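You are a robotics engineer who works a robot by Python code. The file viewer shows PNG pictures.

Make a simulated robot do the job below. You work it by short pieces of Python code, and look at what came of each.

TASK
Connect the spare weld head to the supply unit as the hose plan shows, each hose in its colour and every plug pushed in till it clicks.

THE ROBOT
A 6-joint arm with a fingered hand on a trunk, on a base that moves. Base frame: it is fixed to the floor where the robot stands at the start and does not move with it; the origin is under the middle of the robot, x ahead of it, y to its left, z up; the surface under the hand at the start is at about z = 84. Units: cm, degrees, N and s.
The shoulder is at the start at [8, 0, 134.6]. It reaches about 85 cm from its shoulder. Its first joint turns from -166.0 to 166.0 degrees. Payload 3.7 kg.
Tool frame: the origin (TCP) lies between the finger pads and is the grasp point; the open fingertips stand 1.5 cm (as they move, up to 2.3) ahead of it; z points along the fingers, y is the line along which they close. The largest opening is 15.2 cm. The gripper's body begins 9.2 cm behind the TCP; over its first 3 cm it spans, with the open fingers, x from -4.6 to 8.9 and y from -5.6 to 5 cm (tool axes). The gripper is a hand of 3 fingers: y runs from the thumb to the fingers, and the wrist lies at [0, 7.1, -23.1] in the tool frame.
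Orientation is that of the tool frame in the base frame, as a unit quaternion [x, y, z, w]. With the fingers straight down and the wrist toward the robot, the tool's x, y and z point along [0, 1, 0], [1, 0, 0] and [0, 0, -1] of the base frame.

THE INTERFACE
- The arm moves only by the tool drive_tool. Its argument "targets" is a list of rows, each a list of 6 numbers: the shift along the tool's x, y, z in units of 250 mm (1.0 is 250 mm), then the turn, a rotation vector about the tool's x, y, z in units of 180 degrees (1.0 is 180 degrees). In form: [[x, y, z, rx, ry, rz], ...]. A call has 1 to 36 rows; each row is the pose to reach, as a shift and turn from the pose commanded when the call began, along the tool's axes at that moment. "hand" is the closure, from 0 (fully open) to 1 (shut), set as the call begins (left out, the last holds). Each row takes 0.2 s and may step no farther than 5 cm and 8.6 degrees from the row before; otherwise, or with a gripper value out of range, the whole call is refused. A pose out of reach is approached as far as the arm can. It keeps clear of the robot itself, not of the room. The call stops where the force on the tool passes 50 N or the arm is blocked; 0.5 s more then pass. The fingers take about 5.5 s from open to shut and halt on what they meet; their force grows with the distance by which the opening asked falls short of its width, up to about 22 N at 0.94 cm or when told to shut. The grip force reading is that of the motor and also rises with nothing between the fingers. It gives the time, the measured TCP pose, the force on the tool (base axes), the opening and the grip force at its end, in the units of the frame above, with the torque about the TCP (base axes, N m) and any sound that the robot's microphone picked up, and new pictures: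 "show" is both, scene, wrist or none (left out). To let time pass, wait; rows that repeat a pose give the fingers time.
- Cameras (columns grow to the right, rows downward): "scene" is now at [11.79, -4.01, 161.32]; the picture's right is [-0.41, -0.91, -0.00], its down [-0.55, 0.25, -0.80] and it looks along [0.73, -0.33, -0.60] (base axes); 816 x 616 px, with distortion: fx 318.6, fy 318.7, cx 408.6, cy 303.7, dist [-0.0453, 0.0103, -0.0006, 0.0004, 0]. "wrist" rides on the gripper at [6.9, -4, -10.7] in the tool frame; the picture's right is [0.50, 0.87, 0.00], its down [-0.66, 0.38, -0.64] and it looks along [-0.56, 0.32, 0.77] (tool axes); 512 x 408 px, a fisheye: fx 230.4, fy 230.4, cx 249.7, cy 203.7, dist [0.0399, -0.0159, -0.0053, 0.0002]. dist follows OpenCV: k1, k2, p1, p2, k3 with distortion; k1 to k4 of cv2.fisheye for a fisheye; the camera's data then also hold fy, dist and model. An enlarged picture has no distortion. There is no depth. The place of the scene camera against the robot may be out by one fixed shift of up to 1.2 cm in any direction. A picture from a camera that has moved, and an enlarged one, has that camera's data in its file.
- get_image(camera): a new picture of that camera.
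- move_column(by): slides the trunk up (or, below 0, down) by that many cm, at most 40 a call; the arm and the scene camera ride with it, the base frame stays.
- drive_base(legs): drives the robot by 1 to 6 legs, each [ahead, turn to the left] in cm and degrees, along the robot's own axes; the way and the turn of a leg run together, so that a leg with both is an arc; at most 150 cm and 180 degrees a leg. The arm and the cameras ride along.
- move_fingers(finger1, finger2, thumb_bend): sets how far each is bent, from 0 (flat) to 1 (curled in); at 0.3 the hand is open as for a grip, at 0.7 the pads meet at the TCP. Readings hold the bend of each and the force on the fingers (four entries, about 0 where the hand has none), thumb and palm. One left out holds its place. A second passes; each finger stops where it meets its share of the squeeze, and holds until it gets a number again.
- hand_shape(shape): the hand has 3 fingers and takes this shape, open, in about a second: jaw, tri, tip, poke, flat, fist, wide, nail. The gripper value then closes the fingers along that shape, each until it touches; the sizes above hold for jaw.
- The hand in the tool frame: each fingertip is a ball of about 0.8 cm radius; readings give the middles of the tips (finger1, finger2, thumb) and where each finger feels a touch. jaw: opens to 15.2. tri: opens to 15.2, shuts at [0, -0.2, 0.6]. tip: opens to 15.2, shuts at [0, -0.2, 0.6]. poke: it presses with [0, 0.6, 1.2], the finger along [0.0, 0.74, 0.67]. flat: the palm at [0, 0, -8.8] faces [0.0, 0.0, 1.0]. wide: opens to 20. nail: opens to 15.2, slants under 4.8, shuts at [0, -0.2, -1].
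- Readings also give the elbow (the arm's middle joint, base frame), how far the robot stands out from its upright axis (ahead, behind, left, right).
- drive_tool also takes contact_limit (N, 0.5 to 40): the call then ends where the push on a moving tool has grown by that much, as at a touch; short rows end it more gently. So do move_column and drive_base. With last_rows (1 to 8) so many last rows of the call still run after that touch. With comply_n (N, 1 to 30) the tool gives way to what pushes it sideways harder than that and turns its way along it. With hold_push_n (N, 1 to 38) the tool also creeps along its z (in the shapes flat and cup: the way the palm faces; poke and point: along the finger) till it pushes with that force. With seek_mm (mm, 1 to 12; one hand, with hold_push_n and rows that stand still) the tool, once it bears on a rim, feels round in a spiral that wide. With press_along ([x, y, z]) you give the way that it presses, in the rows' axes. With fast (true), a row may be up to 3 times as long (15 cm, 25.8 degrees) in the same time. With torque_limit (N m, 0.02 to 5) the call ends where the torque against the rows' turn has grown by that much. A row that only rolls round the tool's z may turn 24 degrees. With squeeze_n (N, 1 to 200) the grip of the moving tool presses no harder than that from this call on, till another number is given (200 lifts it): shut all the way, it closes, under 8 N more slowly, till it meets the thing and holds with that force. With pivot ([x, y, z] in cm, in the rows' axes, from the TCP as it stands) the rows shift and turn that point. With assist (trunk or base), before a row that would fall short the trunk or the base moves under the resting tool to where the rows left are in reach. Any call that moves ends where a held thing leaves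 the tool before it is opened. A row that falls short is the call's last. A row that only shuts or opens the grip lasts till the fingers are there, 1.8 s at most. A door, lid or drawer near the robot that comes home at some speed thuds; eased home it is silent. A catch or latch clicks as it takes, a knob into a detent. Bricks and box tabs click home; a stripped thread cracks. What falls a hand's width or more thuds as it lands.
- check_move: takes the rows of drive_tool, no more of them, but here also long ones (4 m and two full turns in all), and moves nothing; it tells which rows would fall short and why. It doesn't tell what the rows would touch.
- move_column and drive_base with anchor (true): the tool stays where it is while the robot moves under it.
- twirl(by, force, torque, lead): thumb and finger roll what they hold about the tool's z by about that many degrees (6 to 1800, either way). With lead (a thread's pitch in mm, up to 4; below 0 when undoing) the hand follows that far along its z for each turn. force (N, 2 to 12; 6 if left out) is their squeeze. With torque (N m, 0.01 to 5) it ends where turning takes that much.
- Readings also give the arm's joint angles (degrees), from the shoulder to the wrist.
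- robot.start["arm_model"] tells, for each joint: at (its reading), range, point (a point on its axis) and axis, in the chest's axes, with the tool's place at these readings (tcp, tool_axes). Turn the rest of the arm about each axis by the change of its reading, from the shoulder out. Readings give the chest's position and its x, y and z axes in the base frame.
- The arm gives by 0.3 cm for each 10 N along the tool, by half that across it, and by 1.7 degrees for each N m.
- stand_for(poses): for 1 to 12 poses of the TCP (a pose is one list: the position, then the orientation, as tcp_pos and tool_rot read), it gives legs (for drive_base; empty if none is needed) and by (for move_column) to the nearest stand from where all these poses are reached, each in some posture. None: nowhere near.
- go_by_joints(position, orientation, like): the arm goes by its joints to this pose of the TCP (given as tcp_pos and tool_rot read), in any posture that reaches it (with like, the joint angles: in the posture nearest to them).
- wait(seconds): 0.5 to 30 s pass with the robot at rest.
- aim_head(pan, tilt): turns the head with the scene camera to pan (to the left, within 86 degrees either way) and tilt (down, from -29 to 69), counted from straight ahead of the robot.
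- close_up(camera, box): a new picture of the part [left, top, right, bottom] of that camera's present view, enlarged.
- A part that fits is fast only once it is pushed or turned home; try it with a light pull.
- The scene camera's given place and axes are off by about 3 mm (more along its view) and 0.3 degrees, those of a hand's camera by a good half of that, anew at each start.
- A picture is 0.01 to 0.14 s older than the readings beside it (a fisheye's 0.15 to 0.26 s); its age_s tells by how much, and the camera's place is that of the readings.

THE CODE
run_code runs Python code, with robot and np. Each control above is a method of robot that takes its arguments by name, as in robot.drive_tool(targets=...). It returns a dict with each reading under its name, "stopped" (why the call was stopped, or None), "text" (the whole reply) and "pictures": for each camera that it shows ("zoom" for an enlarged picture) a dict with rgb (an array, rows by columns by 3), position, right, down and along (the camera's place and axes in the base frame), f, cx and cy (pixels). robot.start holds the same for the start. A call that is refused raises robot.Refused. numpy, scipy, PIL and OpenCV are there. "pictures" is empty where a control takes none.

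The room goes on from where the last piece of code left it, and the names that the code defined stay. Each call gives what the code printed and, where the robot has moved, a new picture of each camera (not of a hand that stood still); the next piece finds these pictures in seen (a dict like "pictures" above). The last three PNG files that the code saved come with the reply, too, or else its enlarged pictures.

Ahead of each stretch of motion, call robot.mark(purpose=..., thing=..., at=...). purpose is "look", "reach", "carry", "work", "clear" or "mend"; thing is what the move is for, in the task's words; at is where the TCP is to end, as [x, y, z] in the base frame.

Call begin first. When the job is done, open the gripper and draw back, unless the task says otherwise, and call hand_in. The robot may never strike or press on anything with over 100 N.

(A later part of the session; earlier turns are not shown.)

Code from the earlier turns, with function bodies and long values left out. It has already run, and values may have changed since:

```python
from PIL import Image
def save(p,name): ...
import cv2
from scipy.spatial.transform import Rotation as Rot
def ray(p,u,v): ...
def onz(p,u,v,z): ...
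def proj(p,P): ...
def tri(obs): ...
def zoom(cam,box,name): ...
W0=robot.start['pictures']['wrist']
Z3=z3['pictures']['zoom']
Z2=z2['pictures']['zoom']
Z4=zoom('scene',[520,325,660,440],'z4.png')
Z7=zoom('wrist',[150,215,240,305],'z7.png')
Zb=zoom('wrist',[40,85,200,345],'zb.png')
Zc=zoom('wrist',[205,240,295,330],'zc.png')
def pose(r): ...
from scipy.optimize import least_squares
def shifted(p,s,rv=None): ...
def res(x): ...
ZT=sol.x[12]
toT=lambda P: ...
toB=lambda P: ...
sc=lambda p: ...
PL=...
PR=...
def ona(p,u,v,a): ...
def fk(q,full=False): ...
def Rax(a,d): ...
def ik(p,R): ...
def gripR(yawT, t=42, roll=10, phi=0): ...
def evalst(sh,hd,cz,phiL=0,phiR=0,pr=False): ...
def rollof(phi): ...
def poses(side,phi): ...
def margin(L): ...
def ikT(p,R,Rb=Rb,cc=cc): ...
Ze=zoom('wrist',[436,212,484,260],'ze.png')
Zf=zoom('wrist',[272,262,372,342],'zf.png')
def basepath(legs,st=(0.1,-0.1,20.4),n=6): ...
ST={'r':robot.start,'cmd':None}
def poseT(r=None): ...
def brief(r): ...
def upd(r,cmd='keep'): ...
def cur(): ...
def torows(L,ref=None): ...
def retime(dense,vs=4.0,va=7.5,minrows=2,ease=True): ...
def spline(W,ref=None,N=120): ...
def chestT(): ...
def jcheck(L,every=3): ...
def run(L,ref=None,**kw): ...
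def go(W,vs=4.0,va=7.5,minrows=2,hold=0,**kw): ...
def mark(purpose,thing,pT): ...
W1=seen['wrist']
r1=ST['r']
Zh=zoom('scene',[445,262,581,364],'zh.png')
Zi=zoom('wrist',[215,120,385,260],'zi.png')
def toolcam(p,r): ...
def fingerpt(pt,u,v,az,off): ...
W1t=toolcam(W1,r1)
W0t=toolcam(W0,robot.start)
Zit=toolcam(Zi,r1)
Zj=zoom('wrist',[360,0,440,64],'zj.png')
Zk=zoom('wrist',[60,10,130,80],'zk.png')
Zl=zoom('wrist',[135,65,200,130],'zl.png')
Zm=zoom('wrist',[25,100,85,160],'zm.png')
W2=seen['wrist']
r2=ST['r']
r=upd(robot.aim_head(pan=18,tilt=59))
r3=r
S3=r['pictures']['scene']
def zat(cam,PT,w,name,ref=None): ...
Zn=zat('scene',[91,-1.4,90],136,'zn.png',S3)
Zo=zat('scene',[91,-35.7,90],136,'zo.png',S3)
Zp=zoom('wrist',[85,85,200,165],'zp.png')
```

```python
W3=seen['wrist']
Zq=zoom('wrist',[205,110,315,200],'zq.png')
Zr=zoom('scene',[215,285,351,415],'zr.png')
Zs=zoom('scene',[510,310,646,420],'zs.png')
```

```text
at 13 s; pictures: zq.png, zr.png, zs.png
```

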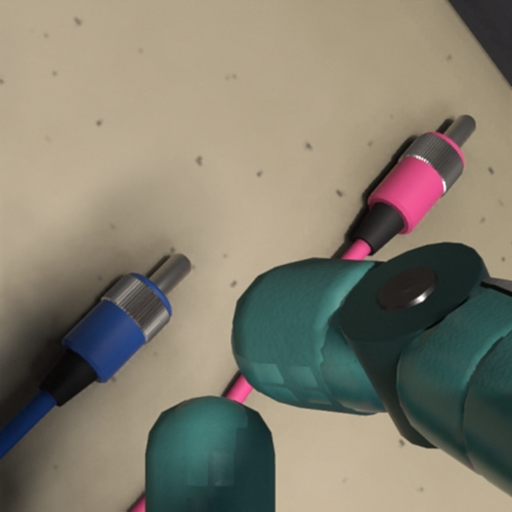

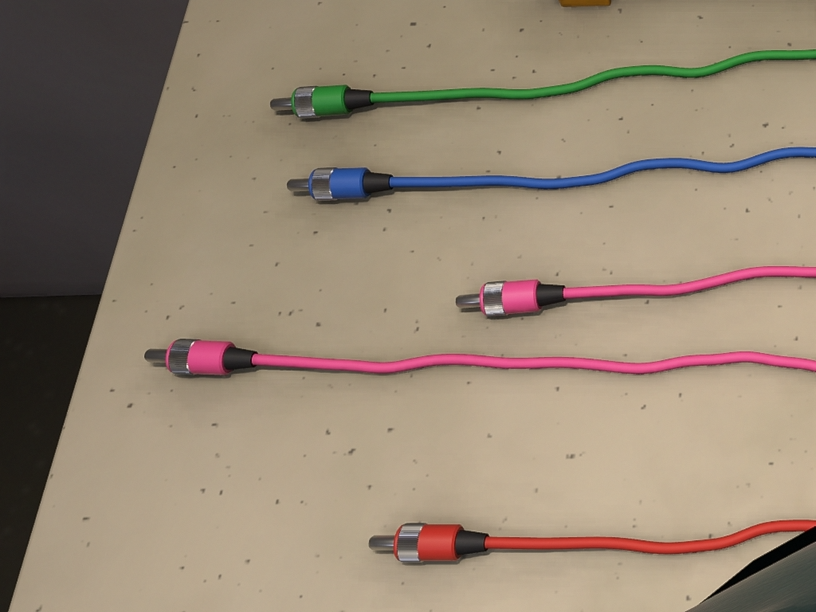

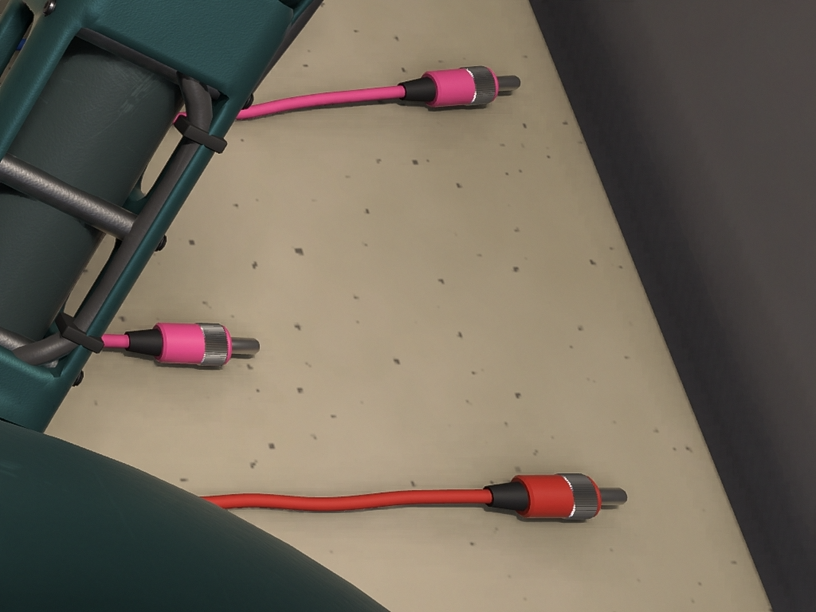

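View /workdir/runs/start0/zj.png

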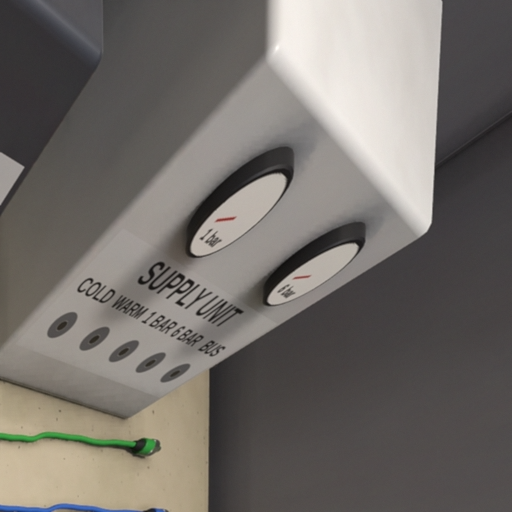

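```python
print(W2['position'],W3['position'],r2['tcp_pos'],r3['tcp_pos'])
def camR(p): return np.stack([p['right'],p['down'],p['along']],1).astype(float)
def corr(p,sh,rv,extra=np.zeros(3)):
    C=camR(p);q=dict(p);q['position']=np.array(p['position'])+C@sh+extra
    C=C@Rot.from_rotvec(np.radians(rv)).as_matrix();q['right'],q['down'],q['along']=C.T;return q
OBS=[] # name, cam kind, view id, pic, u, v, sigma px
def add(kind,view,p,d,sig=1.5):
    for n,uv in d.items(): OBS.append((n,kind,view,p,uv[0],uv[1],sig))
HS=['JET','IN','DATA','GAS','OUT'];SU=['COLD','WARM','1BAR','6BAR','BUS']
add('s','s0',Z2,dict(zip(HS,[(336,401),(421,397),(505,393.5),(589,390),(673,386)])),1)
add('s','s0',Zh,dict(zip(SU,[(165,383.5),(245,380),(324.5,377),(404,373),(483.5,370)])),1)
add('s','s3',Zn,dict(zip(HS,[(211.5,297.5),(317,295),(422,292),(526.5,289),(631.5,286)])),1)
add('s','s3',Zo,dict(zip(SU,[(211,306),(315,303),(418.5,300),(521.5,297.5),(624.5,295)])),1)
add('w','w0',Zf,dict(zip(SU,[(417,162),(313.5,196),(218.5,226.5),(132,254),(52,279)])),1)
add('w','w0',Ze,dict(GAS=(191,230),DATA=(374,171.5)),1.5)
add('w','w1',Zj,dict(zip(SU,[(62,324.5),(94.5,338),(123.5,351),(150.5,362.5),(175,373.5)])),1)
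add('w','w3',Zp,dict(BUS=(128.5,293.5),gRt=(452,260)),1.5)
for n in PL:
    add('s','s0',Z3,{n+'Lt':PL[n][0],n+'Lb':PL[n][1]},2);add('s','s0',Z4,{n+'Rt':(PR[n][0][0]-1.5,PR[n][0][1]),n+'Rb':PR[n][1]},2)
add('s','s3',Zr,dict(gLt=(272,105),gLb=(372,97),bLt=(288,185),bLb=(391,183),p1Lt=(457,302),p1Lb=(564,293),p2Lt=(146,356),p2Lb=(254,359),rLt=(370,543),rLb=(487,542)))
add('s','s3',Zs,dict(p1Rt=(519,83),p1Rb=(401,93),p2Rt=(259,346),p2Rb=(127,341),rRt=(626,497),rRb=(488,496)))
add('w','w0',Z7,dict(p2Rb=(248,92),p2Rt=(127,158),p1Rb=(212,398),p1Rt=(134,441),bRb=(447,349),bRt=(349,395)),2.5)
add('w','w1',Zk,dict(gLt=(286,302),gLb=(409,328),bLt=(347,408),bLb=(458,426)),2)
add('w','w1',Zl,dict(p1Lt=(133,268),p1Lb=(433,277)),2)
add('w','w1',Zm,dict(p2Lt=(135,264),p2Lb=(397,292)),2)
add('w','w3',Zq,dict(bRt=(184,260),bRb=(48,398),p1Rt=(469,121),p1Rb=(363,246)),2)
HEAD={'s0':0.,'s3':-40.8}
def BA():
    names=sorted({o[0] for o in OBS if o[0] not in HS+SU});views=sorted({o[2] for o in OBS})
    def unpack(x):
        c=dict(ss=x[0:3],sc=x[3:6],sr=x[6:9],ws=x[9:12],wr=x[12:15],zt=x[15])
        P={}
        for k,NS in enumerate((HS,SU)):
            a,b,z,sp,yw=x[16+5*k:21+5*k]
            for i,n in enumerate(NS): P[n]=np.array([a+(i-2)*sp*np.sin(np.radians(yw)),b-(i-2)*sp,z])
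        for i,n in enumerate(names): P[n]=np.r_[x[26+2*i:28+2*i],x[15]+0.97]
        V=dict(zip(views,x[26+2*len(names):].reshape(-1,6)))
        return c,P,V
    def res(x):
        c,P,V=unpack(x)
        out=[c['ss']/0.7,c['sc']/0.3,c['sr']/0.25,c['ws']/0.17,c['wr']/0.15]
        for v in V.values(): out+= [v[:3]/0.04,v[3:]/0.04]
        for n,kind,view,p,u,v,sig in OBS:
            e=V[view]
            q=corr(p,c['sc'],c['sr']+e[3:],Rax([0,0,1],HEAD[view])@c['ss']+e[:3]) if kind=='s' else corr(p,c['ws'],c['wr']+e[3:],e[:3])
            out.append((proj(q,toB(P[n]))[0]-[u,v])/sig)
        return np.concatenate(out)
    x0=np.r_[np.zeros(15),84.16,91,-1.4,90,4.65,0,91,-35.7,89.7,4.65,0]
    for n in names:
        o=[o for o in OBS if o[0]==n][0];x0=np.r_[x0,toT(onz(o[3],o[4],o[5],85.1))[:2]]
    x0=np.r_[x0,np.zeros(6*len(views))]
    s=least_squares(res,x0,loss='soft_l1');sd=np.sqrt(np.diag(np.linalg.inv(s.jac.T@s.jac)))
    print(s.cost,len(s.fun));print(s.x[:26]);print(sd[:26])
    return unpack(s.x)
CAL,PTS,VV=BA()
print(VV)
for n,p in PTS.items(): print(n,p)
```

```text
[ 60.25 -71.04 112.57] [ 60.13 -70.96 112.53] [56.05, -73.21, 99.96] [56.06, -73.07, 100.05]
8.599556314463243 221
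[ -0.09   0.01  -0.58  -0.2    0.21   0.06  -0.26  -0.01  -0.02  -0.02   0.21   0.1    0.02  -0.    -0.07  83.93  90.47  -1.57  90.15   4.6   -0.32  90.36
 -35.61  90.08   4.6   -0.43]
[0.15 0.2  0.37 0.26 0.3  0.25 0.17 0.11 0.08 0.07 0.1  0.19 0.07 0.09 0.09 0.21 0.12 0.09 0.21 0.01 0.21 0.09 0.1  0.2  0.01 0.18]
{'s0': array([ 0.  ,  0.01,  0.01,  0.  , -0.01,  0.02]), 's3': array([-0.01, -0.  , -0.01, -0.01,  0.01, -0.02]), 'w0': array([ 0.  , -0.01,  0.  , -0.  , -0.01,  0.  ]), 'w1': array([ 0.01,  0.  , -0.  ,  0.01,  0.  , -0.01]), 'w3': array([-0.01,  0.  ,  0.  , -0.  ,  0.  ,  0.  ])}
JET [90.52  7.63 90.15]
IN [90.5   3.03 90.15]
DATA [90.47 -1.57 90.15]
GAS [90.45 -6.17 90.15]
OUT [ 90.42 -10.77  90.15]
COLD [ 90.43 -26.41  90.08]
WARM [ 90.39 -31.01  90.08]
1BAR [ 90.36 -35.61  90.08]
6BAR [ 90.33 -40.21  90.08]
BUS [ 90.29 -44.81  90.08]
bLb [78.38 16.74 84.9 ]
bLt [78.42 22.36 84.9 ]
bRb [ 78.1  -49.87  84.9 ]
bRt [ 78.11 -55.51  84.9 ]
gLb [83.91 18.74 84.9 ]
gLt [83.67 24.38 84.9 ]
gRb [ 86.66 -47.95  84.9 ]
gRt [ 86.92 -53.4   84.9 ]
p1Lb [71.38  6.43 84.9 ]
p1Lt [71.13 12.08 84.9 ]
p1Rb [ 74.53 -60.11  84.9 ]
p1Rt [ 74.79 -65.75  84.9 ]
p2Lb [68.36 22.06 84.9 ]
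p2Lt [68.83 27.72 84.9 ]
p2Rb [ 63.1  -44.42  84.9 ]
p2Rt [ 62.66 -50.04  84.9 ]
rLb [58.55  8.78 84.9 ]
rLt [58.72 14.42 84.9 ]
rRb [ 55.96 -57.8   84.9 ]
rRt [ 55.7  -63.47  84.9 ]
at 13 s; pictures: none, as the robot has not moved
```

```python
c30,s30,c40,s40=np.cos(np.radians(30)),.5,np.cos(np.radians(40)),np.sin(np.radians(40))
TC=dict(position=np.array([8*c30,-4,-10.72]),right=np.array([.5,c30,0]),down=np.array([-c30*c40,.5*c40,-s40]),along=np.array([-c30*s40,.5*s40,c40]))
def wt(p):
    q=dict(p);q.update(TC);return corr(q,CAL['ws'],CAL['wr'])
def wc(p): return corr(p,CAL['ws'],CAL['wr'])
def sc(p): return corr(p,CAL['sc'],CAL['sr'],Rax([0,0,1],HEAD['s3'])@CAL['ss'])
T3=np.array(r3['fingertips'])
print(proj(wt(Zq),T3),Zq['f'],0.8*Zq['f']/((T3-TC['position'])@TC['along']))
print(proj(wt(Zp),T3),Zp['f']);print(proj(wt(Zc),robot.start['fingertips']),proj(wt(Zb),robot.start['fingertips']))
print('f1 closed',np.array([fingerpt(wt(Zi),383,239,30,1.1),fingerpt(wt(Zi),237,171,30,1.0),fingerpt(wt(Zi),172,200,30,0),fingerpt(wt(W1),383,330,30,0)]))
print('th half',np.array([fingerpt(wt(W1),100,175,270,1.1),fingerpt(wt(W1),167,153,270,1.0),fingerpt(wt(W1),186,150,270,0),fingerpt(wt(W1),115,330,270,0)]))
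print('th open',np.array([fingerpt(wt(W0),86,174,270,1.1),fingerpt(wt(W0),102,126,270,1.0),fingerpt(wt(W0),115,117,270,0)]))
Zt=zoom('wrist',[160,120,300,240],'zt.png')
im=np.ascontiguousarray(Zt['rgb']).copy();im=cv2.resize(im,None,fx=2,fy=2,interpolation=cv2.INTER_CUBIC)
def drawball(im,cam,C,rad,k=2,col=(255,255,0)):
    d=C-cam['position'];D=np.linalg.norm(d);d/=D;e=np.cross(d,[0.3,0.2,1]);e/=np.linalg.norm(e);g=np.cross(d,e)
    th=np.linspace(0,2*np.pi,60)[:,None];P=proj(cam,C+rad*(np.cos(th)*e+np.sin(th)*g))
    cv2.polylines(im,[np.round((P+.5)*k-.5).astype(np.int32)],True,col,1,cv2.LINE_AA)
for C in T3: drawball(im,wt(Zt),C.copy(),0.8)
Image.fromarray(im).save('ov.png')
```

```text
[[293.53 340.89]
 [212.15 452.48]
 [-70.65 245.55]] 998.2 [59.08 54.34 63.75]
[[727.53 456.59]
 [670.45 534.86]
 [472.07 389.71]] 700.2
[[1005.34 -654.34]
 [ 252.01  123.01]
 [-491.45 -649.67]] [[682.4  108.67]
 [498.92 298.01]
 [317.83 109.81]]
f1 closed [[ 4.88 -4.32]
 [ 3.47 -1.01]
 [ 1.91  0.77]
 [ 4.08 -9.18]]
th half [[ 6.48 -5.01]
 [ 4.83 -1.94]
 [ 4.17  0.7 ]
 [ 4.14 -9.2 ]]
th open [[ 6.92 -5.25]
 [ 8.13 -2.07]
 [ 8.81  0.84]]
at 13 s; pictures: zt.png, ov.png
```

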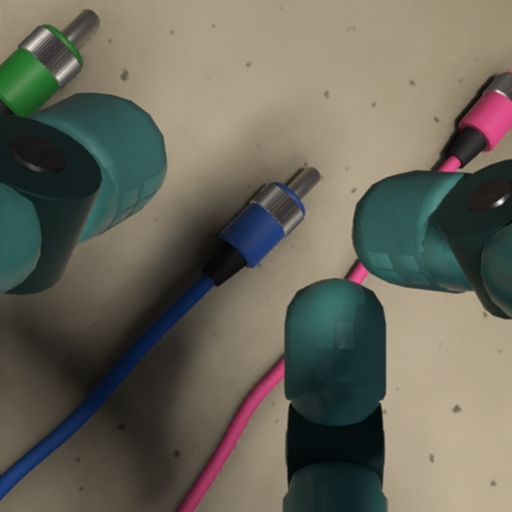

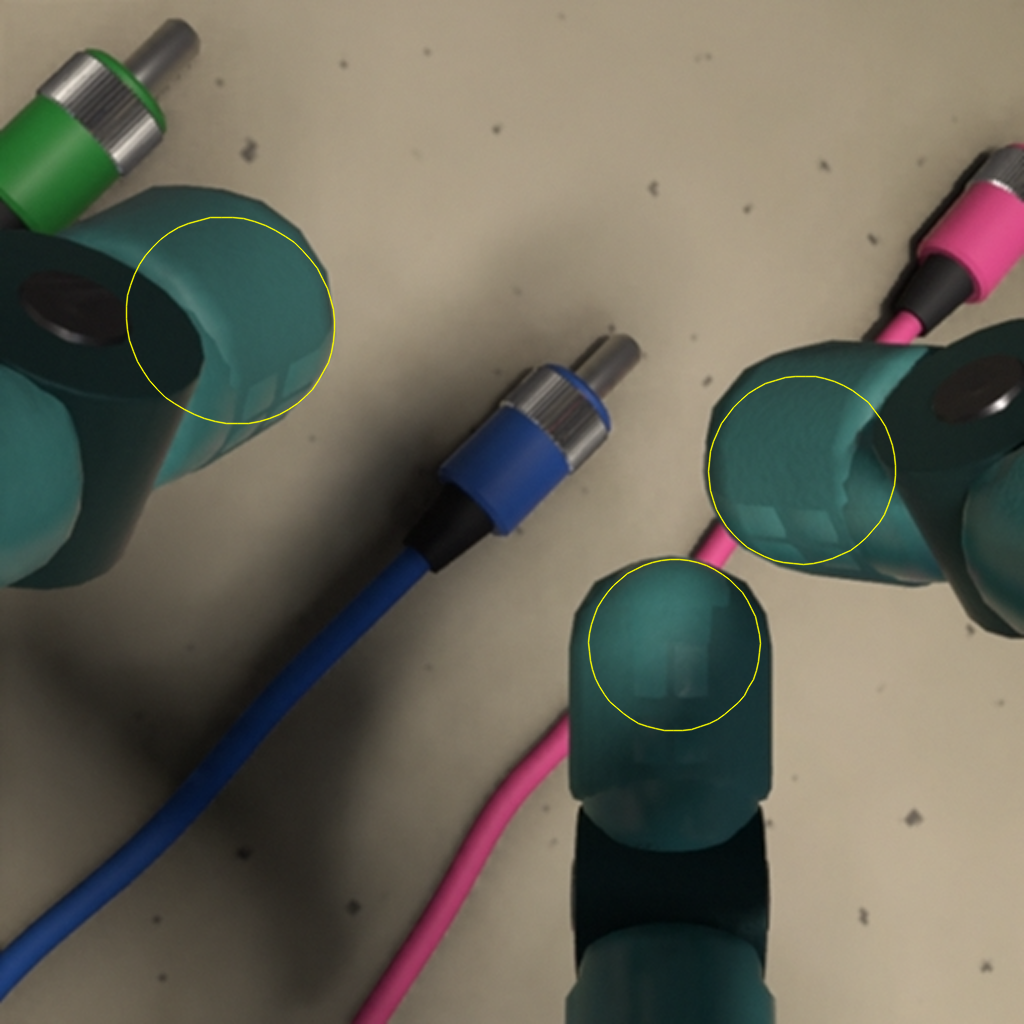

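```python
ZT=84.0
def fingerchain(r,az):
    rr=[0.8,1.3,4.0,8.4]
    J=[(3.4,-10.3,1.2),(np.interp(r,rr,[4.35,4.75,6.4,6.85]),np.interp(r,rr,[-4.3,-4.35,-5,-5.25]),1.15),(np.interp(r,rr,[2.9,3.25,4.7,8.0]),np.interp(r,rr,[-0.9,-1.05,-1.95,-2.05]),0.95),(r,0.68,0.8)]
    e=np.array([np.cos(np.radians(az)),np.sin(np.radians(az))]);J=np.array([[*(a*e),z,w] for a,z,w in J])
    return np.concatenate([np.linspace(J[i],J[i+1],5) for i in range(3)])
def handballs(rv,rt):
    return np.concatenate([fingerchain(rv,30),fingerchain(rv,150),fingerchain(rt,270),[[0,0,-12.5,4.9],[0,2,-16.5,4.6],[7.5,-4.35,-11.7,1.5],[0,7.06,-23.07,5]]])
BOXES=dict(supply=([90.3,-48.2,84],[106,-23,102.9]),gauge1=([89.1,-32.3,96.5],[91,-27.4,101.5]),gauge2=([89.1,-44.3,96.5],[91,-39.3,101.5]),head=([90.45,-14.3,84],[106,11.2,100.4]),nozzle=([93,11,87],[104,22,99]))
def clear(p,R,rv,rt,boxes=None):
    H=handballs(rv,rt);C=H[:,:3]@R.T+p;out={}
    for n,(lo,hi) in BOXES.items():
        d=np.maximum(np.array(lo)-C,C-np.array(hi));s=np.linalg.norm(np.maximum(d,0),axis=1)+np.minimum(d.max(1),0)-H[:,3];out[n]=(round(s.min(),2),int(s.argmin()))
    k=min(out,key=lambda n:out[n][0])
    return k,out[k][0],out[k][1],round((C[:,2]-H[:,3]).min()-ZT,2)
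def tipsof(rv,rt): return np.array([[c30*rv,.5*rv,.7],[-c30*rv,.5*rv,.7],[0,-rt,.66]])
def plugframe(t,b):
    f=np.array(t)-np.array(b);f[2]=0;f/=np.linalg.norm(f);c=(np.array(t)+np.array(b))/2;c[2]=ZT+0.97
    return c,np.degrees(np.arctan2(f[1],f[0]))
cg,yg=plugframe(PTS['gRt'],PTS['gRb']);print(cg,yg)
Rb,cc=chestT()
rv,rt=1.28,3.7
for t in (20,30,42):
  for roll in (-12,-6,0):
    for dl in (10,20,30):
        R=gripR(yg+dl,t=t,roll=roll);Rp=Rax([0,0,1],yg)
        tp=tipsof(rv,rt)@R.T@Rp
        # place: thumb at f=-0.3, lateral centred, lowest tip 0.1 over table
        off=np.array([-0.5-tp[2,0],-(tp[2,1]+tp[:2,1].max())/2,-0.07-tp[:,2].min()])
        p=cg+Rp@off;q,D=ikT(p,R,Rb,cc)
        print(t,roll,dl,clear(p,R,rv,rt),(tp+off).round(1).tolist(),q[4:].round(0),round(D,1))
```

```text
[ 86.79 -50.67  84.97] -87.29053363999932
20 -12 10 ('supply', np.float64(-0.57), 34, np.float64(0.12)) [[1.3, -2.0, 0.7], [-0.8, -2.2, -0.1], [-0.5, 2.0, 1.2]] [ 35. -53. 112.] 53.5
20 -12 20 ('supply', np.float64(0.01), 34, np.float64(0.12)) [[2.0, -1.8, 0.7], [-0.0, -2.4, -0.1], [-0.5, 1.8, 1.2]] [ 44. -60.  98.] 54.7
20 -12 30 ('supply', np.float64(0.66), 34, np.float64(0.12)) [[2.6, -1.6, 0.7], [0.7, -2.5, -0.1], [-0.5, 1.6, 1.2]] [ 51. -67.  86.] 56.3
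20 -6 10 ('supply', np.float64(-1.15), 34, np.float64(0.12)) [[1.3, -2.1, 0.7], [-0.8, -2.3, -0.1], [-0.5, 2.1, 0.8]] [ 28. -55. 116.] 54.1
20 -6 20 ('supply', np.float64(-0.55), 34, np.float64(0.12)) [[2.0, -1.9, 0.7], [-0.0, -2.5, -0.1], [-0.5, 1.9, 0.8]] [ 37. -61. 102.] 54.9
20 -6 30 ('supply', np.float64(0.15), 34, np.float64(0.12)) [[2.6, -1.6, 0.7], [0.7, -2.6, -0.1], [-0.5, 1.6, 0.8]] [ 43. -67.  90.] 56.2
20 0 10 ('supply', np.float64(-1.69), 34, np.float64(0.12)) [[1.3, -2.0, 0.7], [-0.8, -2.4, -0.1], [-0.5, 2.0, 0.3]] [ 21. -58. 120.] 54.9
20 0 20 ('supply', np.float64(-1.06), 34, np.float64(0.12)) [[2.0, -1.9, 0.7], [0.0, -2.6, -0.1], [-0.5, 1.9, 0.3]] [ 29. -62. 106.] 55.4
20 0 30 ('supply', np.float64(-0.32), 34, np.float64(0.12)) [[2.6, -1.6, 0.7], [0.8, -2.7, -0.1], [-0.5, 1.6, 0.3]] [ 36. -67.  93.] 56.3
30 -12 10 ('supply', np.float64(-0.48), 34, np.float64(0.12)) [[1.2, -2.1, 1.0], [-0.7, -2.2, -0.1], [-0.5, 2.1, 1.4]] [ 28. -44. 112.] 52.2
30 -12 20 ('supply', np.float64(0.24), 34, np.float64(0.12)) [[1.9, -1.9, 1.0], [0.0, -2.3, -0.1], [-0.5, 1.9, 1.4]] [ 41. -51.  96.] 52.8
30 -12 30 ('supply', np.float64(1.03), 34, np.float64(0.12)) [[2.5, -1.6, 1.0], [0.7, -2.4, -0.1], [-0.5, 1.6, 1.4]] [ 50. -60.  82.] 54.1
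30 -6 10 ('supply', np.float64(-1.02), 34, np.float64(0.12)) [[1.2, -2.1, 1.0], [-0.7, -2.3, -0.1], [-0.5, 2.1, 1.0]] [ 20. -48. 117.] 52.7
30 -6 20 ('supply', np.float64(-0.27), 34, np.float64(0.12)) [[1.9, -1.9, 1.0], [0.1, -2.4, -0.1], [-0.5, 1.9, 1.0]] [ 33. -53. 100.] 53.0
30 -6 30 ('supply', np.float64(0.56), 34, np.float64(0.12)) [[2.5, -1.6, 1.0], [0.8, -2.5, -0.1], [-0.5, 1.6, 1.0]] [ 42. -60.  86.] 54.0
30 0 10 ('supply', np.float64(-1.51), 34, np.float64(0.12)) [[1.2, -2.1, 1.0], [-0.7, -2.4, -0.1], [-0.5, 2.1, 0.5]] [ 14. -51. 120.] 53.4
30 0 20 ('supply', np.float64(-0.73), 34, np.float64(0.12)) [[1.9, -1.9, 1.0], [0.1, -2.5, -0.1], [-0.5, 1.9, 0.5]] [ 25. -55. 104.] 53.5
30 0 30 ('supply', np.float64(0.14), 34, np.float64(0.12)) [[2.5, -1.6, 1.0], [0.9, -2.6, -0.1], [-0.5, 1.6, 0.5]] [ 34. -61.  90.] 54.0
42 -12 10 ('supply', np.float64(-0.43), 34, np.float64(-0.09)) [[1.1, -2.1, 1.4], [-0.6, -2.1, -0.1], [-0.5, 2.1, 1.6]] [ 18. -31. 114.] 51.8
42 -12 20 ('supply', np.float64(0.43), 34, np.float64(-0.09)) [[1.8, -1.9, 1.4], [0.1, -2.2, -0.1], [-0.5, 1.9, 1.6]] [ 39. -38.  90.] 51.9
42 -12 30 ('supply', np.float64(1.37), 34, np.float64(-0.09)) [[2.4, -1.7, 1.4], [0.9, -2.2, -0.1], [-0.5, 1.7, 1.6]] [ 52. -48.  73.] 52.7
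42 -6 10 ('supply', np.float64(-0.9), 34, np.float64(0.01)) [[1.1, -2.1, 1.4], [-0.5, -2.2, -0.1], [-0.5, 2.1, 1.2]] [ 10. -35. 119.] 52.2
42 -6 20 ('supply', np.float64(0.0), 34, np.float64(0.01)) [[1.8, -1.9, 1.4], [0.2, -2.3, -0.1], [-0.5, 1.9, 1.2]] [ 29. -41.  96.] 52.0
42 -6 30 ('supply', np.float64(0.97), 34, np.float64(0.01)) [[2.4, -1.7, 1.4], [0.9, -2.4, -0.1], [-0.5, 1.7, 1.2]] [ 43. -49.  78.] 52.5
42 0 10 ('supply', np.float64(-1.31), 34, np.float64(0.11)) [[1.1, -2.1, 1.4], [-0.5, -2.3, -0.1], [-0.5, 2.1, 0.7]] [  3. -40. 122.] 52.7
42 0 20 ('supply', np.float64(-0.39), 34, np.float64(0.11)) [[1.8, -1.9, 1.4], [0.2, -2.5, -0.1], [-0.5, 1.9, 0.7]] [ 21. -44. 100.] 52.3
42 0 30 ('supply', np.float64(0.62), 34, np.float64(0.11)) [[2.4, -1.7, 1.4], [1.0, -2.5, -0.1], [-0.5, 1.7, 0.7]] [ 34. -50.  82.] 52.5
at 13 s; pictures: none, as the robot has not moved
```

```python
for t in (0,6,12,18):
  for roll in (-9,-6,-3):
    for dl in (0,6):
        R=gripR(yg+dl,t=t,roll=roll);Rp=Rax([0,0,1],yg)
        tp=tipsof(rv,rt)@R.T@Rp
        off=np.array([-0.1-tp[2,0],-(tp[2,1]+tp[:2,1].max())/2,-0.07-tp[:,2].min()])
        p=cg+Rp@off;q,D=ikT(p,R,Rb,cc)
        print(t,roll,dl,clear(p,R,rv,rt),(tp+off).round(1).tolist(),q[4:].round(0),round(D,1))
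def nominal(rv,t,h0=-0.12,fc=-0.4,phi=0):
    # hand pose in the plug frame (f,l,u about the body's middle) with all three tips touching, low tips at h0
    lo=1 if phi==0 else 0;sg=1 if phi==0 else -1
    def mk(x):
        R=gripR(x[0],t=t,roll=x[1],phi=phi);return R,tipsof(rv,x[2])@R.T+x[3:6]
    def res(x):
        R,tp=mk(x);return np.r_[np.hypot(tp[:,1],tp[:,2])-1.75,tp[lo,2]-h0,tp[2,2]-h0,tp[:2,0].mean()-fc]
    s=least_squares(res,[0,10*sg,2.8,0,-sg,0.5]);R,tp=mk(s.x);return s.x,R,tp
for rv_ in (0.92,1.05,1.28):
    for t in (36,42):
        x,R,tp=nominal(rv_,t);H=handballs(rv_,x[2]);C=H[:,:3]@R.T+x[3:]
        print(rv_,t,x,tp.round(2).tolist(),'front',(C[:,0]+H[:,3]).max().round(2))
```

```text
0 -9 0 ('supply', np.float64(1.05), 34, np.float64(0.12)) [[1.0, -2.1, -0.1], [-1.2, -2.1, -0.1], [-0.1, 2.1, 0.6]] [ 39. -59. 123.] 57.4
0 -9 6 ('supply', np.float64(0.88), 34, np.float64(0.12)) [[1.4, -2.1, -0.1], [-0.8, -2.3, -0.1], [-0.1, 2.1, 0.6]] [ 43. -61. 115.] 58.4
0 -6 0 ('supply', np.float64(1.03), 34, np.float64(0.12)) [[1.0, -2.2, -0.1], [-1.2, -2.2, -0.1], [-0.1, 2.2, 0.4]] [ 36. -59. 125.] 57.9
0 -6 6 ('supply', np.float64(0.84), 34, np.float64(0.12)) [[1.5, -2.1, -0.1], [-0.8, -2.3, -0.1], [-0.1, 2.1, 0.4]] [ 40. -61. 117.] 58.8
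0 -3 0 ('supply', np.float64(1.02), 34, np.float64(0.12)) [[1.0, -2.2, -0.1], [-1.2, -2.2, -0.1], [-0.1, 2.2, 0.2]] [ 33. -59. 127.] 58.5
0 -3 6 ('supply', np.float64(0.79), 34, np.float64(0.12)) [[1.5, -2.1, -0.1], [-0.7, -2.3, -0.1], [-0.1, 2.1, 0.2]] [ 37. -61. 118.] 59.3
6 -9 0 ('supply', np.float64(0.46), 34, np.float64(0.12)) [[1.0, -2.2, 0.2], [-1.2, -2.1, -0.1], [-0.1, 2.1, 0.8]] [ 33. -57. 126.] 55.9
6 -9 6 ('supply', np.float64(0.3), 34, np.float64(0.12)) [[1.4, -2.1, 0.2], [-0.7, -2.3, -0.1], [-0.1, 2.1, 0.8]] [ 38. -60. 117.] 56.7
6 -6 0 ('supply', np.float64(0.37), 33, np.float64(0.12)) [[1.0, -2.2, 0.2], [-1.2, -2.1, -0.1], [-0.1, 2.1, 0.5]] [ 30. -58. 128.] 56.4
6 -6 6 ('supply', np.float64(0.26), 34, np.float64(0.12)) [[1.5, -2.1, 0.2], [-0.7, -2.3, -0.1], [-0.1, 2.1, 0.5]] [ 35. -60. 119.] 57.1
6 -3 0 ('supply', np.float64(0.32), 33, np.float64(0.12)) [[1.0, -2.2, 0.2], [-1.2, -2.2, -0.1], [-0.1, 2.2, 0.3]] [ 27. -58. 129.] 57.0
6 -3 6 ('supply', np.float64(0.18), 33, np.float64(0.12)) [[1.5, -2.1, 0.2], [-0.7, -2.3, -0.1], [-0.1, 2.1, 0.3]] [ 32. -61. 121.] 57.6
12 -9 0 ('supply', np.float64(-0.11), 34, np.float64(0.12)) [[1.0, -2.2, 0.4], [-1.2, -2.1, -0.1], [-0.1, 2.1, 0.9]] [ 28. -54. 128.] 54.6
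12 -9 6 ('supply', np.float64(-0.27), 34, np.float64(0.12)) [[1.4, -2.1, 0.4], [-0.7, -2.2, -0.1], [-0.1, 2.1, 0.9]] [ 34. -57. 119.] 55.2
12 -6 0 ('supply', np.float64(-0.31), 33, np.float64(0.12)) [[1.0, -2.2, 0.4], [-1.2, -2.1, -0.1], [-0.1, 2.1, 0.7]] [ 25. -55. 129.] 55.1
12 -6 6 ('supply', np.float64(-0.32), 34, np.float64(0.12)) [[1.4, -2.1, 0.4], [-0.7, -2.3, -0.1], [-0.1, 2.1, 0.7]] [ 30. -58. 121.] 55.6
12 -3 0 ('supply', np.float64(-0.4), 33, np.float64(0.12)) [[1.0, -2.2, 0.4], [-1.2, -2.2, -0.1], [-0.1, 2.2, 0.4]] [ 22. -56. 131.] 55.7
12 -3 6 ('supply', np.float64(-0.5), 33, np.float64(0.12)) [[1.4, -2.1, 0.4], [-0.7, -2.3, -0.1], [-0.1, 2.1, 0.4]] [ 27. -59. 122.] 56.1
18 -9 0 ('supply', np.float64(-0.68), 34, np.float64(0.12)) [[1.0, -2.2, 0.6], [-1.1, -2.1, -0.1], [-0.1, 2.1, 1.0]] [ 22. -50. 129.] 53.6
18 -9 6 ('supply', np.float64(-0.83), 34, np.float64(0.12)) [[1.4, -2.1, 0.6], [-0.7, -2.2, -0.1], [-0.1, 2.1, 1.0]] [ 29. -53. 120.] 54.0
18 -6 0 ('supply', np.float64(-0.79), 33, np.float64(0.12)) [[1.0, -2.2, 0.6], [-1.1, -2.1, -0.1], [-0.1, 2.1, 0.8]] [ 19. -52. 131.] 54.1
18 -6 6 ('supply', np.float64(-0.88), 34, np.float64(0.12)) [[1.4, -2.1, 0.6], [-0.7, -2.3, -0.1], [-0.1, 2.1, 0.8]] [ 25. -55. 122.] 54.4
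18 -3 0 ('supply', np.float64(-1.1), 33, np.float64(0.12)) [[1.0, -2.2, 0.6], [-1.1, -2.2, -0.1], [-0.1, 2.2, 0.5]] [ 16. -54. 132.] 54.7
18 -3 6 ('supply', np.float64(-0.92), 34, np.float64(0.12)) [[1.4, -2.1, 0.6], [-0.7, -2.3, -0.1], [-0.1, 2.1, 0.5]] [ 22. -56. 123.] 54.9
0.92 36 [ 2.57  8.3   2.97 -0.84 -1.13  0.84] [[0.24, -1.55, 0.81], [-1.04, -1.75, -0.12], [-0.58, 1.75, -0.12]] front 1.71
0.92 42 [ 4.44  9.37  2.95 -0.91 -1.11  0.84] [[0.18, -1.48, 0.93], [-0.98, -1.75, -0.12], [-0.69, 1.75, -0.12]] front 1.42
1.05 36 [ 3.55  9.45  2.88 -0.85 -1.03  0.88] [[0.33, -1.48, 0.93], [-1.13, -1.75, -0.12], [-0.63, 1.75, -0.12]] front 1.75
1.05 42 [ 6.   10.68  2.86 -0.93 -1.    0.89] [[0.26, -1.38, 1.08], [-1.06, -1.75, -0.12], [-0.77, 1.75, -0.12]] front 1.45
1.28 36 [ 5.56 11.52  2.71 -0.88 -0.83  0.95] [[0.48, -1.31, 1.16], [-1.28, -1.75, -0.12], [-0.74, 1.75, -0.12]] front 1.82
1.28 42 [ 9.48 13.09  2.68 -0.98 -0.79  0.96] [[0.38, -1.14, 1.32], [-1.18, -1.75, -0.12], [-0.96, 1.75, -0.12]] front 1.49
at 13 s; pictures: none, as the robot has not moved
```

```python
from scipy.ndimage import map_coordinates, gaussian_filter
DIM=dict(tip=2.95,front=1.45,r1=1.27,r0=0.25,rear=-1.45,boot=-2.7,rp=0.38,rb=0.95,rr=0.99,rb0=0.62,rb1=0.42)
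def profile(D): return ([D['boot']-1e-3,D['boot'],D['rear']-1e-3,D['rear'],D['rear']+.15,D['r0']-1e-3,D['r0'],D['r1'],D['r1']+1e-3,D['front']-.12,D['front'],D['front']+1e-3,D['tip']-.2,D['tip'],D['tip']+1e-3],[0,D['rb1'],D['rb0'],D['rb']-.15,D['rb'],D['rb'],D['rr'],D['rr'],D['rb'],D['rb'],D['rb']-.15,D['rp'],D['rp'],D['rp']-.15,0])
def contour(c,f,o,D=None):
    D=D or DIM
    v=o-c;v=v-f*(v@f);dist=np.linalg.norm(v);v/=dist;w=np.cross(f,v);P=[];Tn=[];ID=[]
    for k,(s0,s1,r0,r1,n) in enumerate([(D['rear']+.2,D['r0']-.05,D['rb'],D['rb'],10),(D['r0']+.05,D['r1']-.05,D['rr'],D['rr'],7),(D['front']+.1,D['tip']-.3,D['rp'],D['rp'],8),(D['boot']+.08,D['rear']-.1,D['rb1']+.012,D['rb0']-.016,8)]):
        for sg in(1,-1):
            for s,r in zip(np.linspace(s0,s1,n),np.linspace(r0,r1,n)):
                ca=np.clip((r+(r1-r0)/(s1-s0)*((o-c)@f-s))/dist,-1,1);P.append(c+f*s+r*(ca*v+sg*np.sqrt(1-ca*ca)*w));Tn.append(f);ID.append(k)
    for k,(s,r,n,half) in enumerate([(D['r0'],D['rr']-.01,15,1),(D['r1'],D['rr']-.01,15,1),(D['rear']+.04,D['rb']-.05,15,0),(D['boot'],D['rb1']-.03,7,1),(D['tip']-.05,D['rp']-.1,7,2),(D['front']-.04,D['rb']-.05,13,2)]):
        sgn=1
        if half==2 and (o-c)@f>s: sgn=-1
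        ths=np.linspace(-1.3,1.3,n)
        if half==0 and (o-c)@f<s-1: s=D['rear'];r=D['rb0']
        if k==3 and (o-c)@f<s-1: r=0.3
        for th in ths:
            P.append(c+f*s+r*(sgn*np.cos(th)*v+np.sin(th)*w));Tn.append(-sgn*np.sin(th)*v+np.cos(th)*w);ID.append(4+k)
    # far rim of the rear face, seen only from behind
    for th in np.linspace(-1.4,1.4,15):
        P.append(c+f*(D['rear']+.04)+(D['rb']-.05)*(-np.cos(th)*v+np.sin(th)*w));Tn.append(np.sin(th)*v+np.cos(th)*w);ID.append(10)
    return np.array(P),np.array(Tn),np.array(ID)
def visible(P,c,f,o,balls=None):
    s,r=profile(DIM);d=o-P;Ln=np.linalg.norm(d,axis=1);d=d/Ln[:,None]
    Q=P[:,None,:]+d[:,None,:]*np.linspace(0.1,6,60)[None,:,None]-c
    ax=Q@f;rad=np.linalg.norm(Q-ax[...,None]*f,axis=2)
    vis=~(rad<np.interp(ax,s,r)-0.07).any(1)
    if balls is not None:
        for b in balls:
            t=np.clip(((b[:3]-P)*d).sum(1),0,Ln);vis&=np.linalg.norm(P+d*t[:,None]-b[:3],axis=1)>b[3]
    return vis
def fitplug(cams,c,f,balls=None,rng=(0.5,0.3,0.15,0.08,0.06),prior=(1,0.5),fixz=None,name='ov.png',dims=False):
    global DIM
    c=np.array(c,float);f=np.array(f,float);f/=np.linalg.norm(f);c0=c.copy();f0=f.copy()
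    labs=[gaussian_filter(cv2.cvtColor(np.ascontiguousarray(p['rgb']).astype(np.uint8),cv2.COLOR_RGB2LAB).astype(float)*[0.6,1.3,1.3],(1,1,0)) for p in cams]
    keys=list(DIM)
    for R_ in rng:
        data=[]
        for p,lab in zip(cams,labs):
            o=p['position'];P,Tn,ID=contour(c,f,o);vis=visible(P,c,f,o,balls)
            uv=proj(p,P);t=proj(p,P+0.02*Tn)-uv;t/=np.linalg.norm(t,axis=1)[:,None];n=np.stack([-t[:,1],t[:,0]],1)
            scale=p['f']/((c-o)@p['along']);k=np.arange(-max(3,R_*scale),max(3,R_*scale)+.01,.5)
            X=uv[:,None,:]+n[:,None,:]*k[None,:,None]
            H,W=lab.shape[:2];vis&=(uv[:,0]>3)&(uv[:,0]<W-4)&(uv[:,1]>3)&(uv[:,1]<H-4)
            V=np.stack([map_coordinates(lab[...,i],[X[...,1],X[...,0]],order=1,mode='nearest') for i in range(3)],-1)
            g=np.linalg.norm(np.gradient(V,axis=1),axis=2);j=(g*np.exp(-(k/k.max())**2*.7)).argmax(1);gm=g[np.arange(len(j)),j]
            w=vis*np.minimum(1,gm/3)*(gm>0.8)
            data.append((p,uv+n*k[j][:,None],n,w,max(1,R_*scale/6)))
        e=np.cross(f,[0.1,0.2,1]);e/=np.linalg.norm(e);g_=np.cross(f,e)
        def un(x):
            ff=f+x[3]*e+x[4]*g_;return c+x[:3],ff/np.linalg.norm(ff),({k:DIM[k]+d for k,d in zip(keys,x[5:])} if dims else DIM)
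        def res(x):
            cc_,ff,D=un(x);out=[(cc_-c0)/prior[0],(ff-f0)/prior[1],x[5:]/0.1]
            if fixz is not None: out.append([(cc_[2]-fixz)/0.02,ff[2]/0.005])
            for p,q,n,w,sg in data:
                r=((proj(p,contour(cc_,ff,p['position'],D)[0])-q)*n).sum(1)/sg
                out.append(w*np.sign(r)*np.sqrt(np.log1p(r*r)))
            return np.concatenate(out)
        s=least_squares(res,np.zeros(5+(len(keys) if dims else 0)),diff_step=None);c,f,DIM=un(s.x)
    ims=[]
    for p,q,n,w,sg in data:
        im=cv2.resize(np.ascontiguousarray(p['rgb']).astype(np.uint8),None,fx=2,fy=2,interpolation=cv2.INTER_CUBIC)
        uv=proj(p,contour(c,f,p['position'])[0]);r=((uv-q)*n).sum(1)
        print('  fit pts',int((w>0).sum()),'median px',np.median(np.abs(r[w>0])).round(2))
        for (u,v),ww in zip(uv,w): cv2.circle(im,(int(round(u*2+.5)),int(round(v*2+.5))),2 if ww>0 else 1,(255,255,0) if ww>0 else (255,255,255),-1)
        m=(uv.mean(0)*2).astype(int);h=int(max(200,np.ptp(uv,axis=0).max()*1.45))
        im=cv2.getRectSubPix(im,(2*h,2*h),(float(m[0]),float(m[1])));ims.append(cv2.resize(im,(640,640),interpolation=cv2.INTER_AREA))
    if name: Image.fromarray(np.concatenate(ims,1)).save(name)
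    return c,f
def init(n):
    t,b=PTS[n+'t'],PTS[n+'b'];f=(t-b)/np.linalg.norm(t-b);return toB(b+2.7*f),toB(f)
HEAD0=lambda p:corr(p,CAL['sc'],CAL['sr'],CAL['ss'])
c,f=fitplug([wc(Zl),sc(Zr)],*init('p1L'),rng=(.15,.1,.06,.06),dims=True,name='ov1.png');print(toT(c),toT(f),{k:round(v,2) for k,v in DIM.items()})
c,f=fitplug([wc(Zq)],*init('bR'),rng=(.15,.1,.06,.06),name='ov2.png');print(toT(c),toT(f))
```

```text
fit pts 136 median px 0.49
  fit pts 144 median px 0.51
[71.14  9.15 84.96] [-0.05  1.   -0.01] {'tip': np.float64(2.95), 'front': np.float64(1.32), 'r1': np.float64(1.27), 'r0': np.float64(0.32), 'rear': np.float64(-1.42), 'boot': np.float64(-2.68), 'rp': np.float64(0.45), 'rb': np.float64(0.93), 'rr': np.float64(0.98), 'rb0': np.float64(0.69), 'rb1': np.float64(0.5)}
  fit pts 135 median px 0.47
[ 78.14 -52.77  84.36] [-0.   -1.    0.02]
at 13 s; pictures: ov1.png, ov2.png
```

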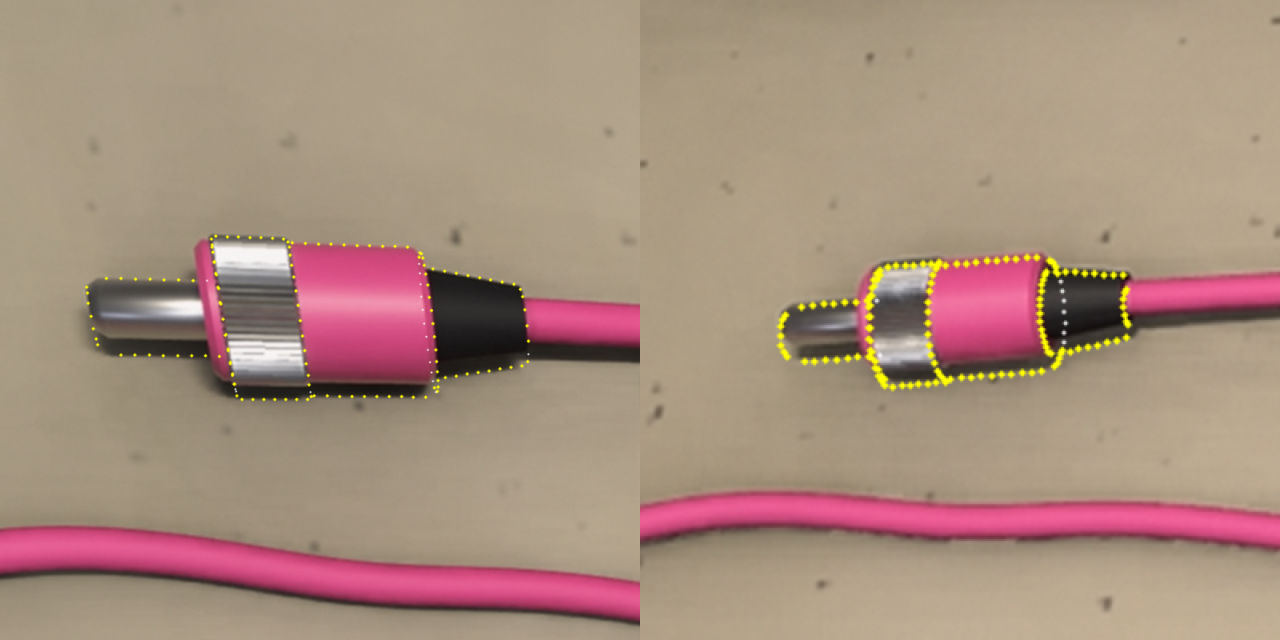

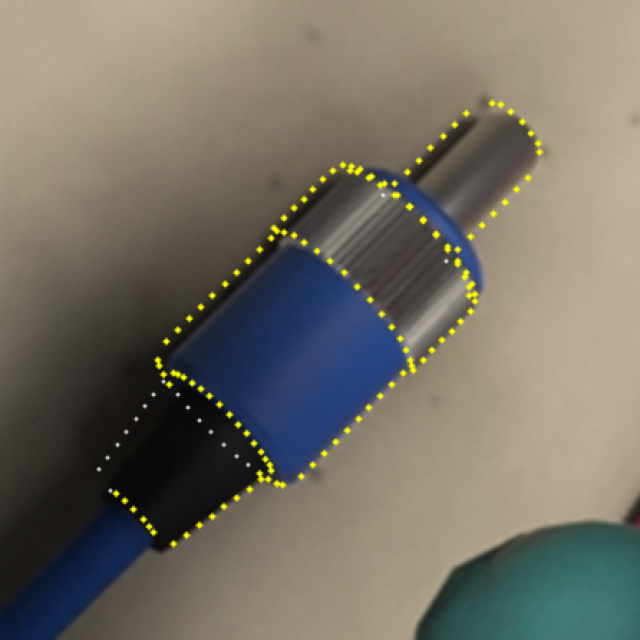

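```python
DIM=dict(tip=2.95,front=1.47,r1=1.29,r0=0.30,rear=-1.45,boot=-2.68,rp=0.355,rb=0.86,rr=0.905,rb0=0.58,rb1=0.39)
def fitplug(cams,c,f,balls=None,rng=(0.5,0.3,0.2,0.1,0.05,0.04),prior=(1,0.5),fixz=None,name='ov.png',dims=False,extra=None,sel=None):
    global DIM
    c=np.array(c,float);f=np.array(f,float);f/=np.linalg.norm(f);c0=c.copy();f0=f.copy()
    labs=[]
    for p in cams:
        im=np.asarray(p['rgb']).astype(float);S=im.sum(2,keepdims=True)
        labs.append(gaussian_filter(np.concatenate([S/3*0.6,(im-S/3)/(S+45)*250],2),(1,1,0)))
    keys=list(DIM)
    for R_ in rng:
        data=[]
        for p,lab in zip(cams,labs):
            o=p['position'];P,Tn,ID=contour(c,f,o);vis=visible(P,c,f,o,balls);chrom=np.isin(ID,(0,4,5,6,7,9,10))
            if R_>0.07: vis&=np.isin(ID,sel or (0,4,6,7,10))
            uv=proj(p,P);t=proj(p,P+0.02*Tn)-uv;t/=np.linalg.norm(t,axis=1)[:,None];n=np.stack([-t[:,1],t[:,0]],1)
            scale=p['f']/((c-o)@p['along']);k=np.arange(-max(2,R_*scale),max(2,R_*scale)+.01,.5)
            X=uv[:,None,:]+n[:,None,:]*k[None,:,None]
            H,W=lab.shape[:2];vis&=(uv[:,0]>3)&(uv[:,0]<W-4)&(uv[:,1]>3)&(uv[:,1]<H-4)
            V=np.stack([map_coordinates(lab[...,i],[X[...,1],X[...,0]],order=1,mode='nearest') for i in range(4)],-1)
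            V[chrom,:,0]*=0.1
            g=np.linalg.norm(np.gradient(V,axis=1),axis=2);j=(g*np.exp(-(k/k.max())**2*.5)).argmax(1);gm=g[np.arange(len(j)),j]
            w=vis*np.minimum(1,gm/3)*(gm>0.8)*(j>0)*(j<len(k)-1)
            data.append((p,uv+n*k[j][:,None],n,w,max(1,R_*scale/6)))
        e=np.cross(f,[0.1,0.2,1]);e/=np.linalg.norm(e);g_=np.cross(f,e)
        def un(x):
            ff=f+x[3]*e+x[4]*g_;return c+x[:3],ff/np.linalg.norm(ff),({k:DIM[k]+d for k,d in zip(keys,x[5:])} if dims else DIM)
        def res(x):
            cc_,ff,D=un(x);out=[(cc_-c0)/prior[0],(ff-f0)/prior[1],x[5:]/0.02]
            if fixz is not None: out.append([(cc_[2]-fixz)/0.02,ff[2]/0.005])
            if extra is not None: out.append(extra(cc_,ff))
            for p,q,n,w,sg in data:
                r=((proj(p,contour(cc_,ff,p['position'],D)[0])-q)*n).sum(1)/sg
                out.append(w*np.sign(r)*np.sqrt(np.log1p(r*r)))
            return np.concatenate(out)
        s=least_squares(res,np.zeros(5+(len(keys) if dims else 0)));c,f,DIM=un(s.x)
    ims=[]
    for p,q,n,w,sg in data:
        im=cv2.resize(np.ascontiguousarray(p['rgb']).astype(np.uint8),None,fx=2,fy=2,interpolation=cv2.INTER_CUBIC)
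        uv=proj(p,contour(c,f,p['position'])[0]);r=((uv-q)*n).sum(1)
        print('  fit pts',int((w>0).sum()),'median px',np.median(np.abs(r[w>0])).round(2))
        for (u,v),ww in zip(uv,w): cv2.circle(im,(int(round(u*2+.5)),int(round(v*2+.5))),2 if ww>0 else 1,(255,255,0) if ww>0 else (255,255,255),-1)
        m=(uv.mean(0)*2).astype(int);h=int(max(200,np.ptp(uv,axis=0).max()*1.45))
        im=cv2.getRectSubPix(im,(2*h,2*h),(float(m[0]),float(m[1])));ims.append(cv2.resize(im,(640,640),interpolation=cv2.INTER_AREA))
    if name: Image.fromarray(np.concatenate(ims,1)).save(name)
    return c,f
c,f=fitplug([wc(Zl),sc(Zr)],*init('p1L'),rng=(.15,.1,.04,.04),name='ov1.png');print(toT(c),toT(f))
c,f=fitplug([wc(Zq)],*init('bR'),rng=(.15,.1,.04,.04),name='ov2.png');print(toT(c),toT(f))
c,f=fitplug([wc(Zp),HEAD0(Zh)],*init('gR'),rng=(.15,.1,.04,.04),name='ov3.png');print(toT(c),toT(f))
```

```text
fit pts 128 median px 0.61
  fit pts 142 median px 0.6
[71.23  9.17 85.02] [-0.06  1.   -0.01]
  fit pts 137 median px 0.44
[ 78.07 -52.8   84.33] [ 0.01 -1.    0.04]
  fit pts 127 median px 0.46
  fit pts 140 median px 0.57
[ 86.8  -50.52  84.94] [ 0.05 -1.   -0.02]
at 13 s; pictures: ov1.png, ov2.png, ov3.png
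```

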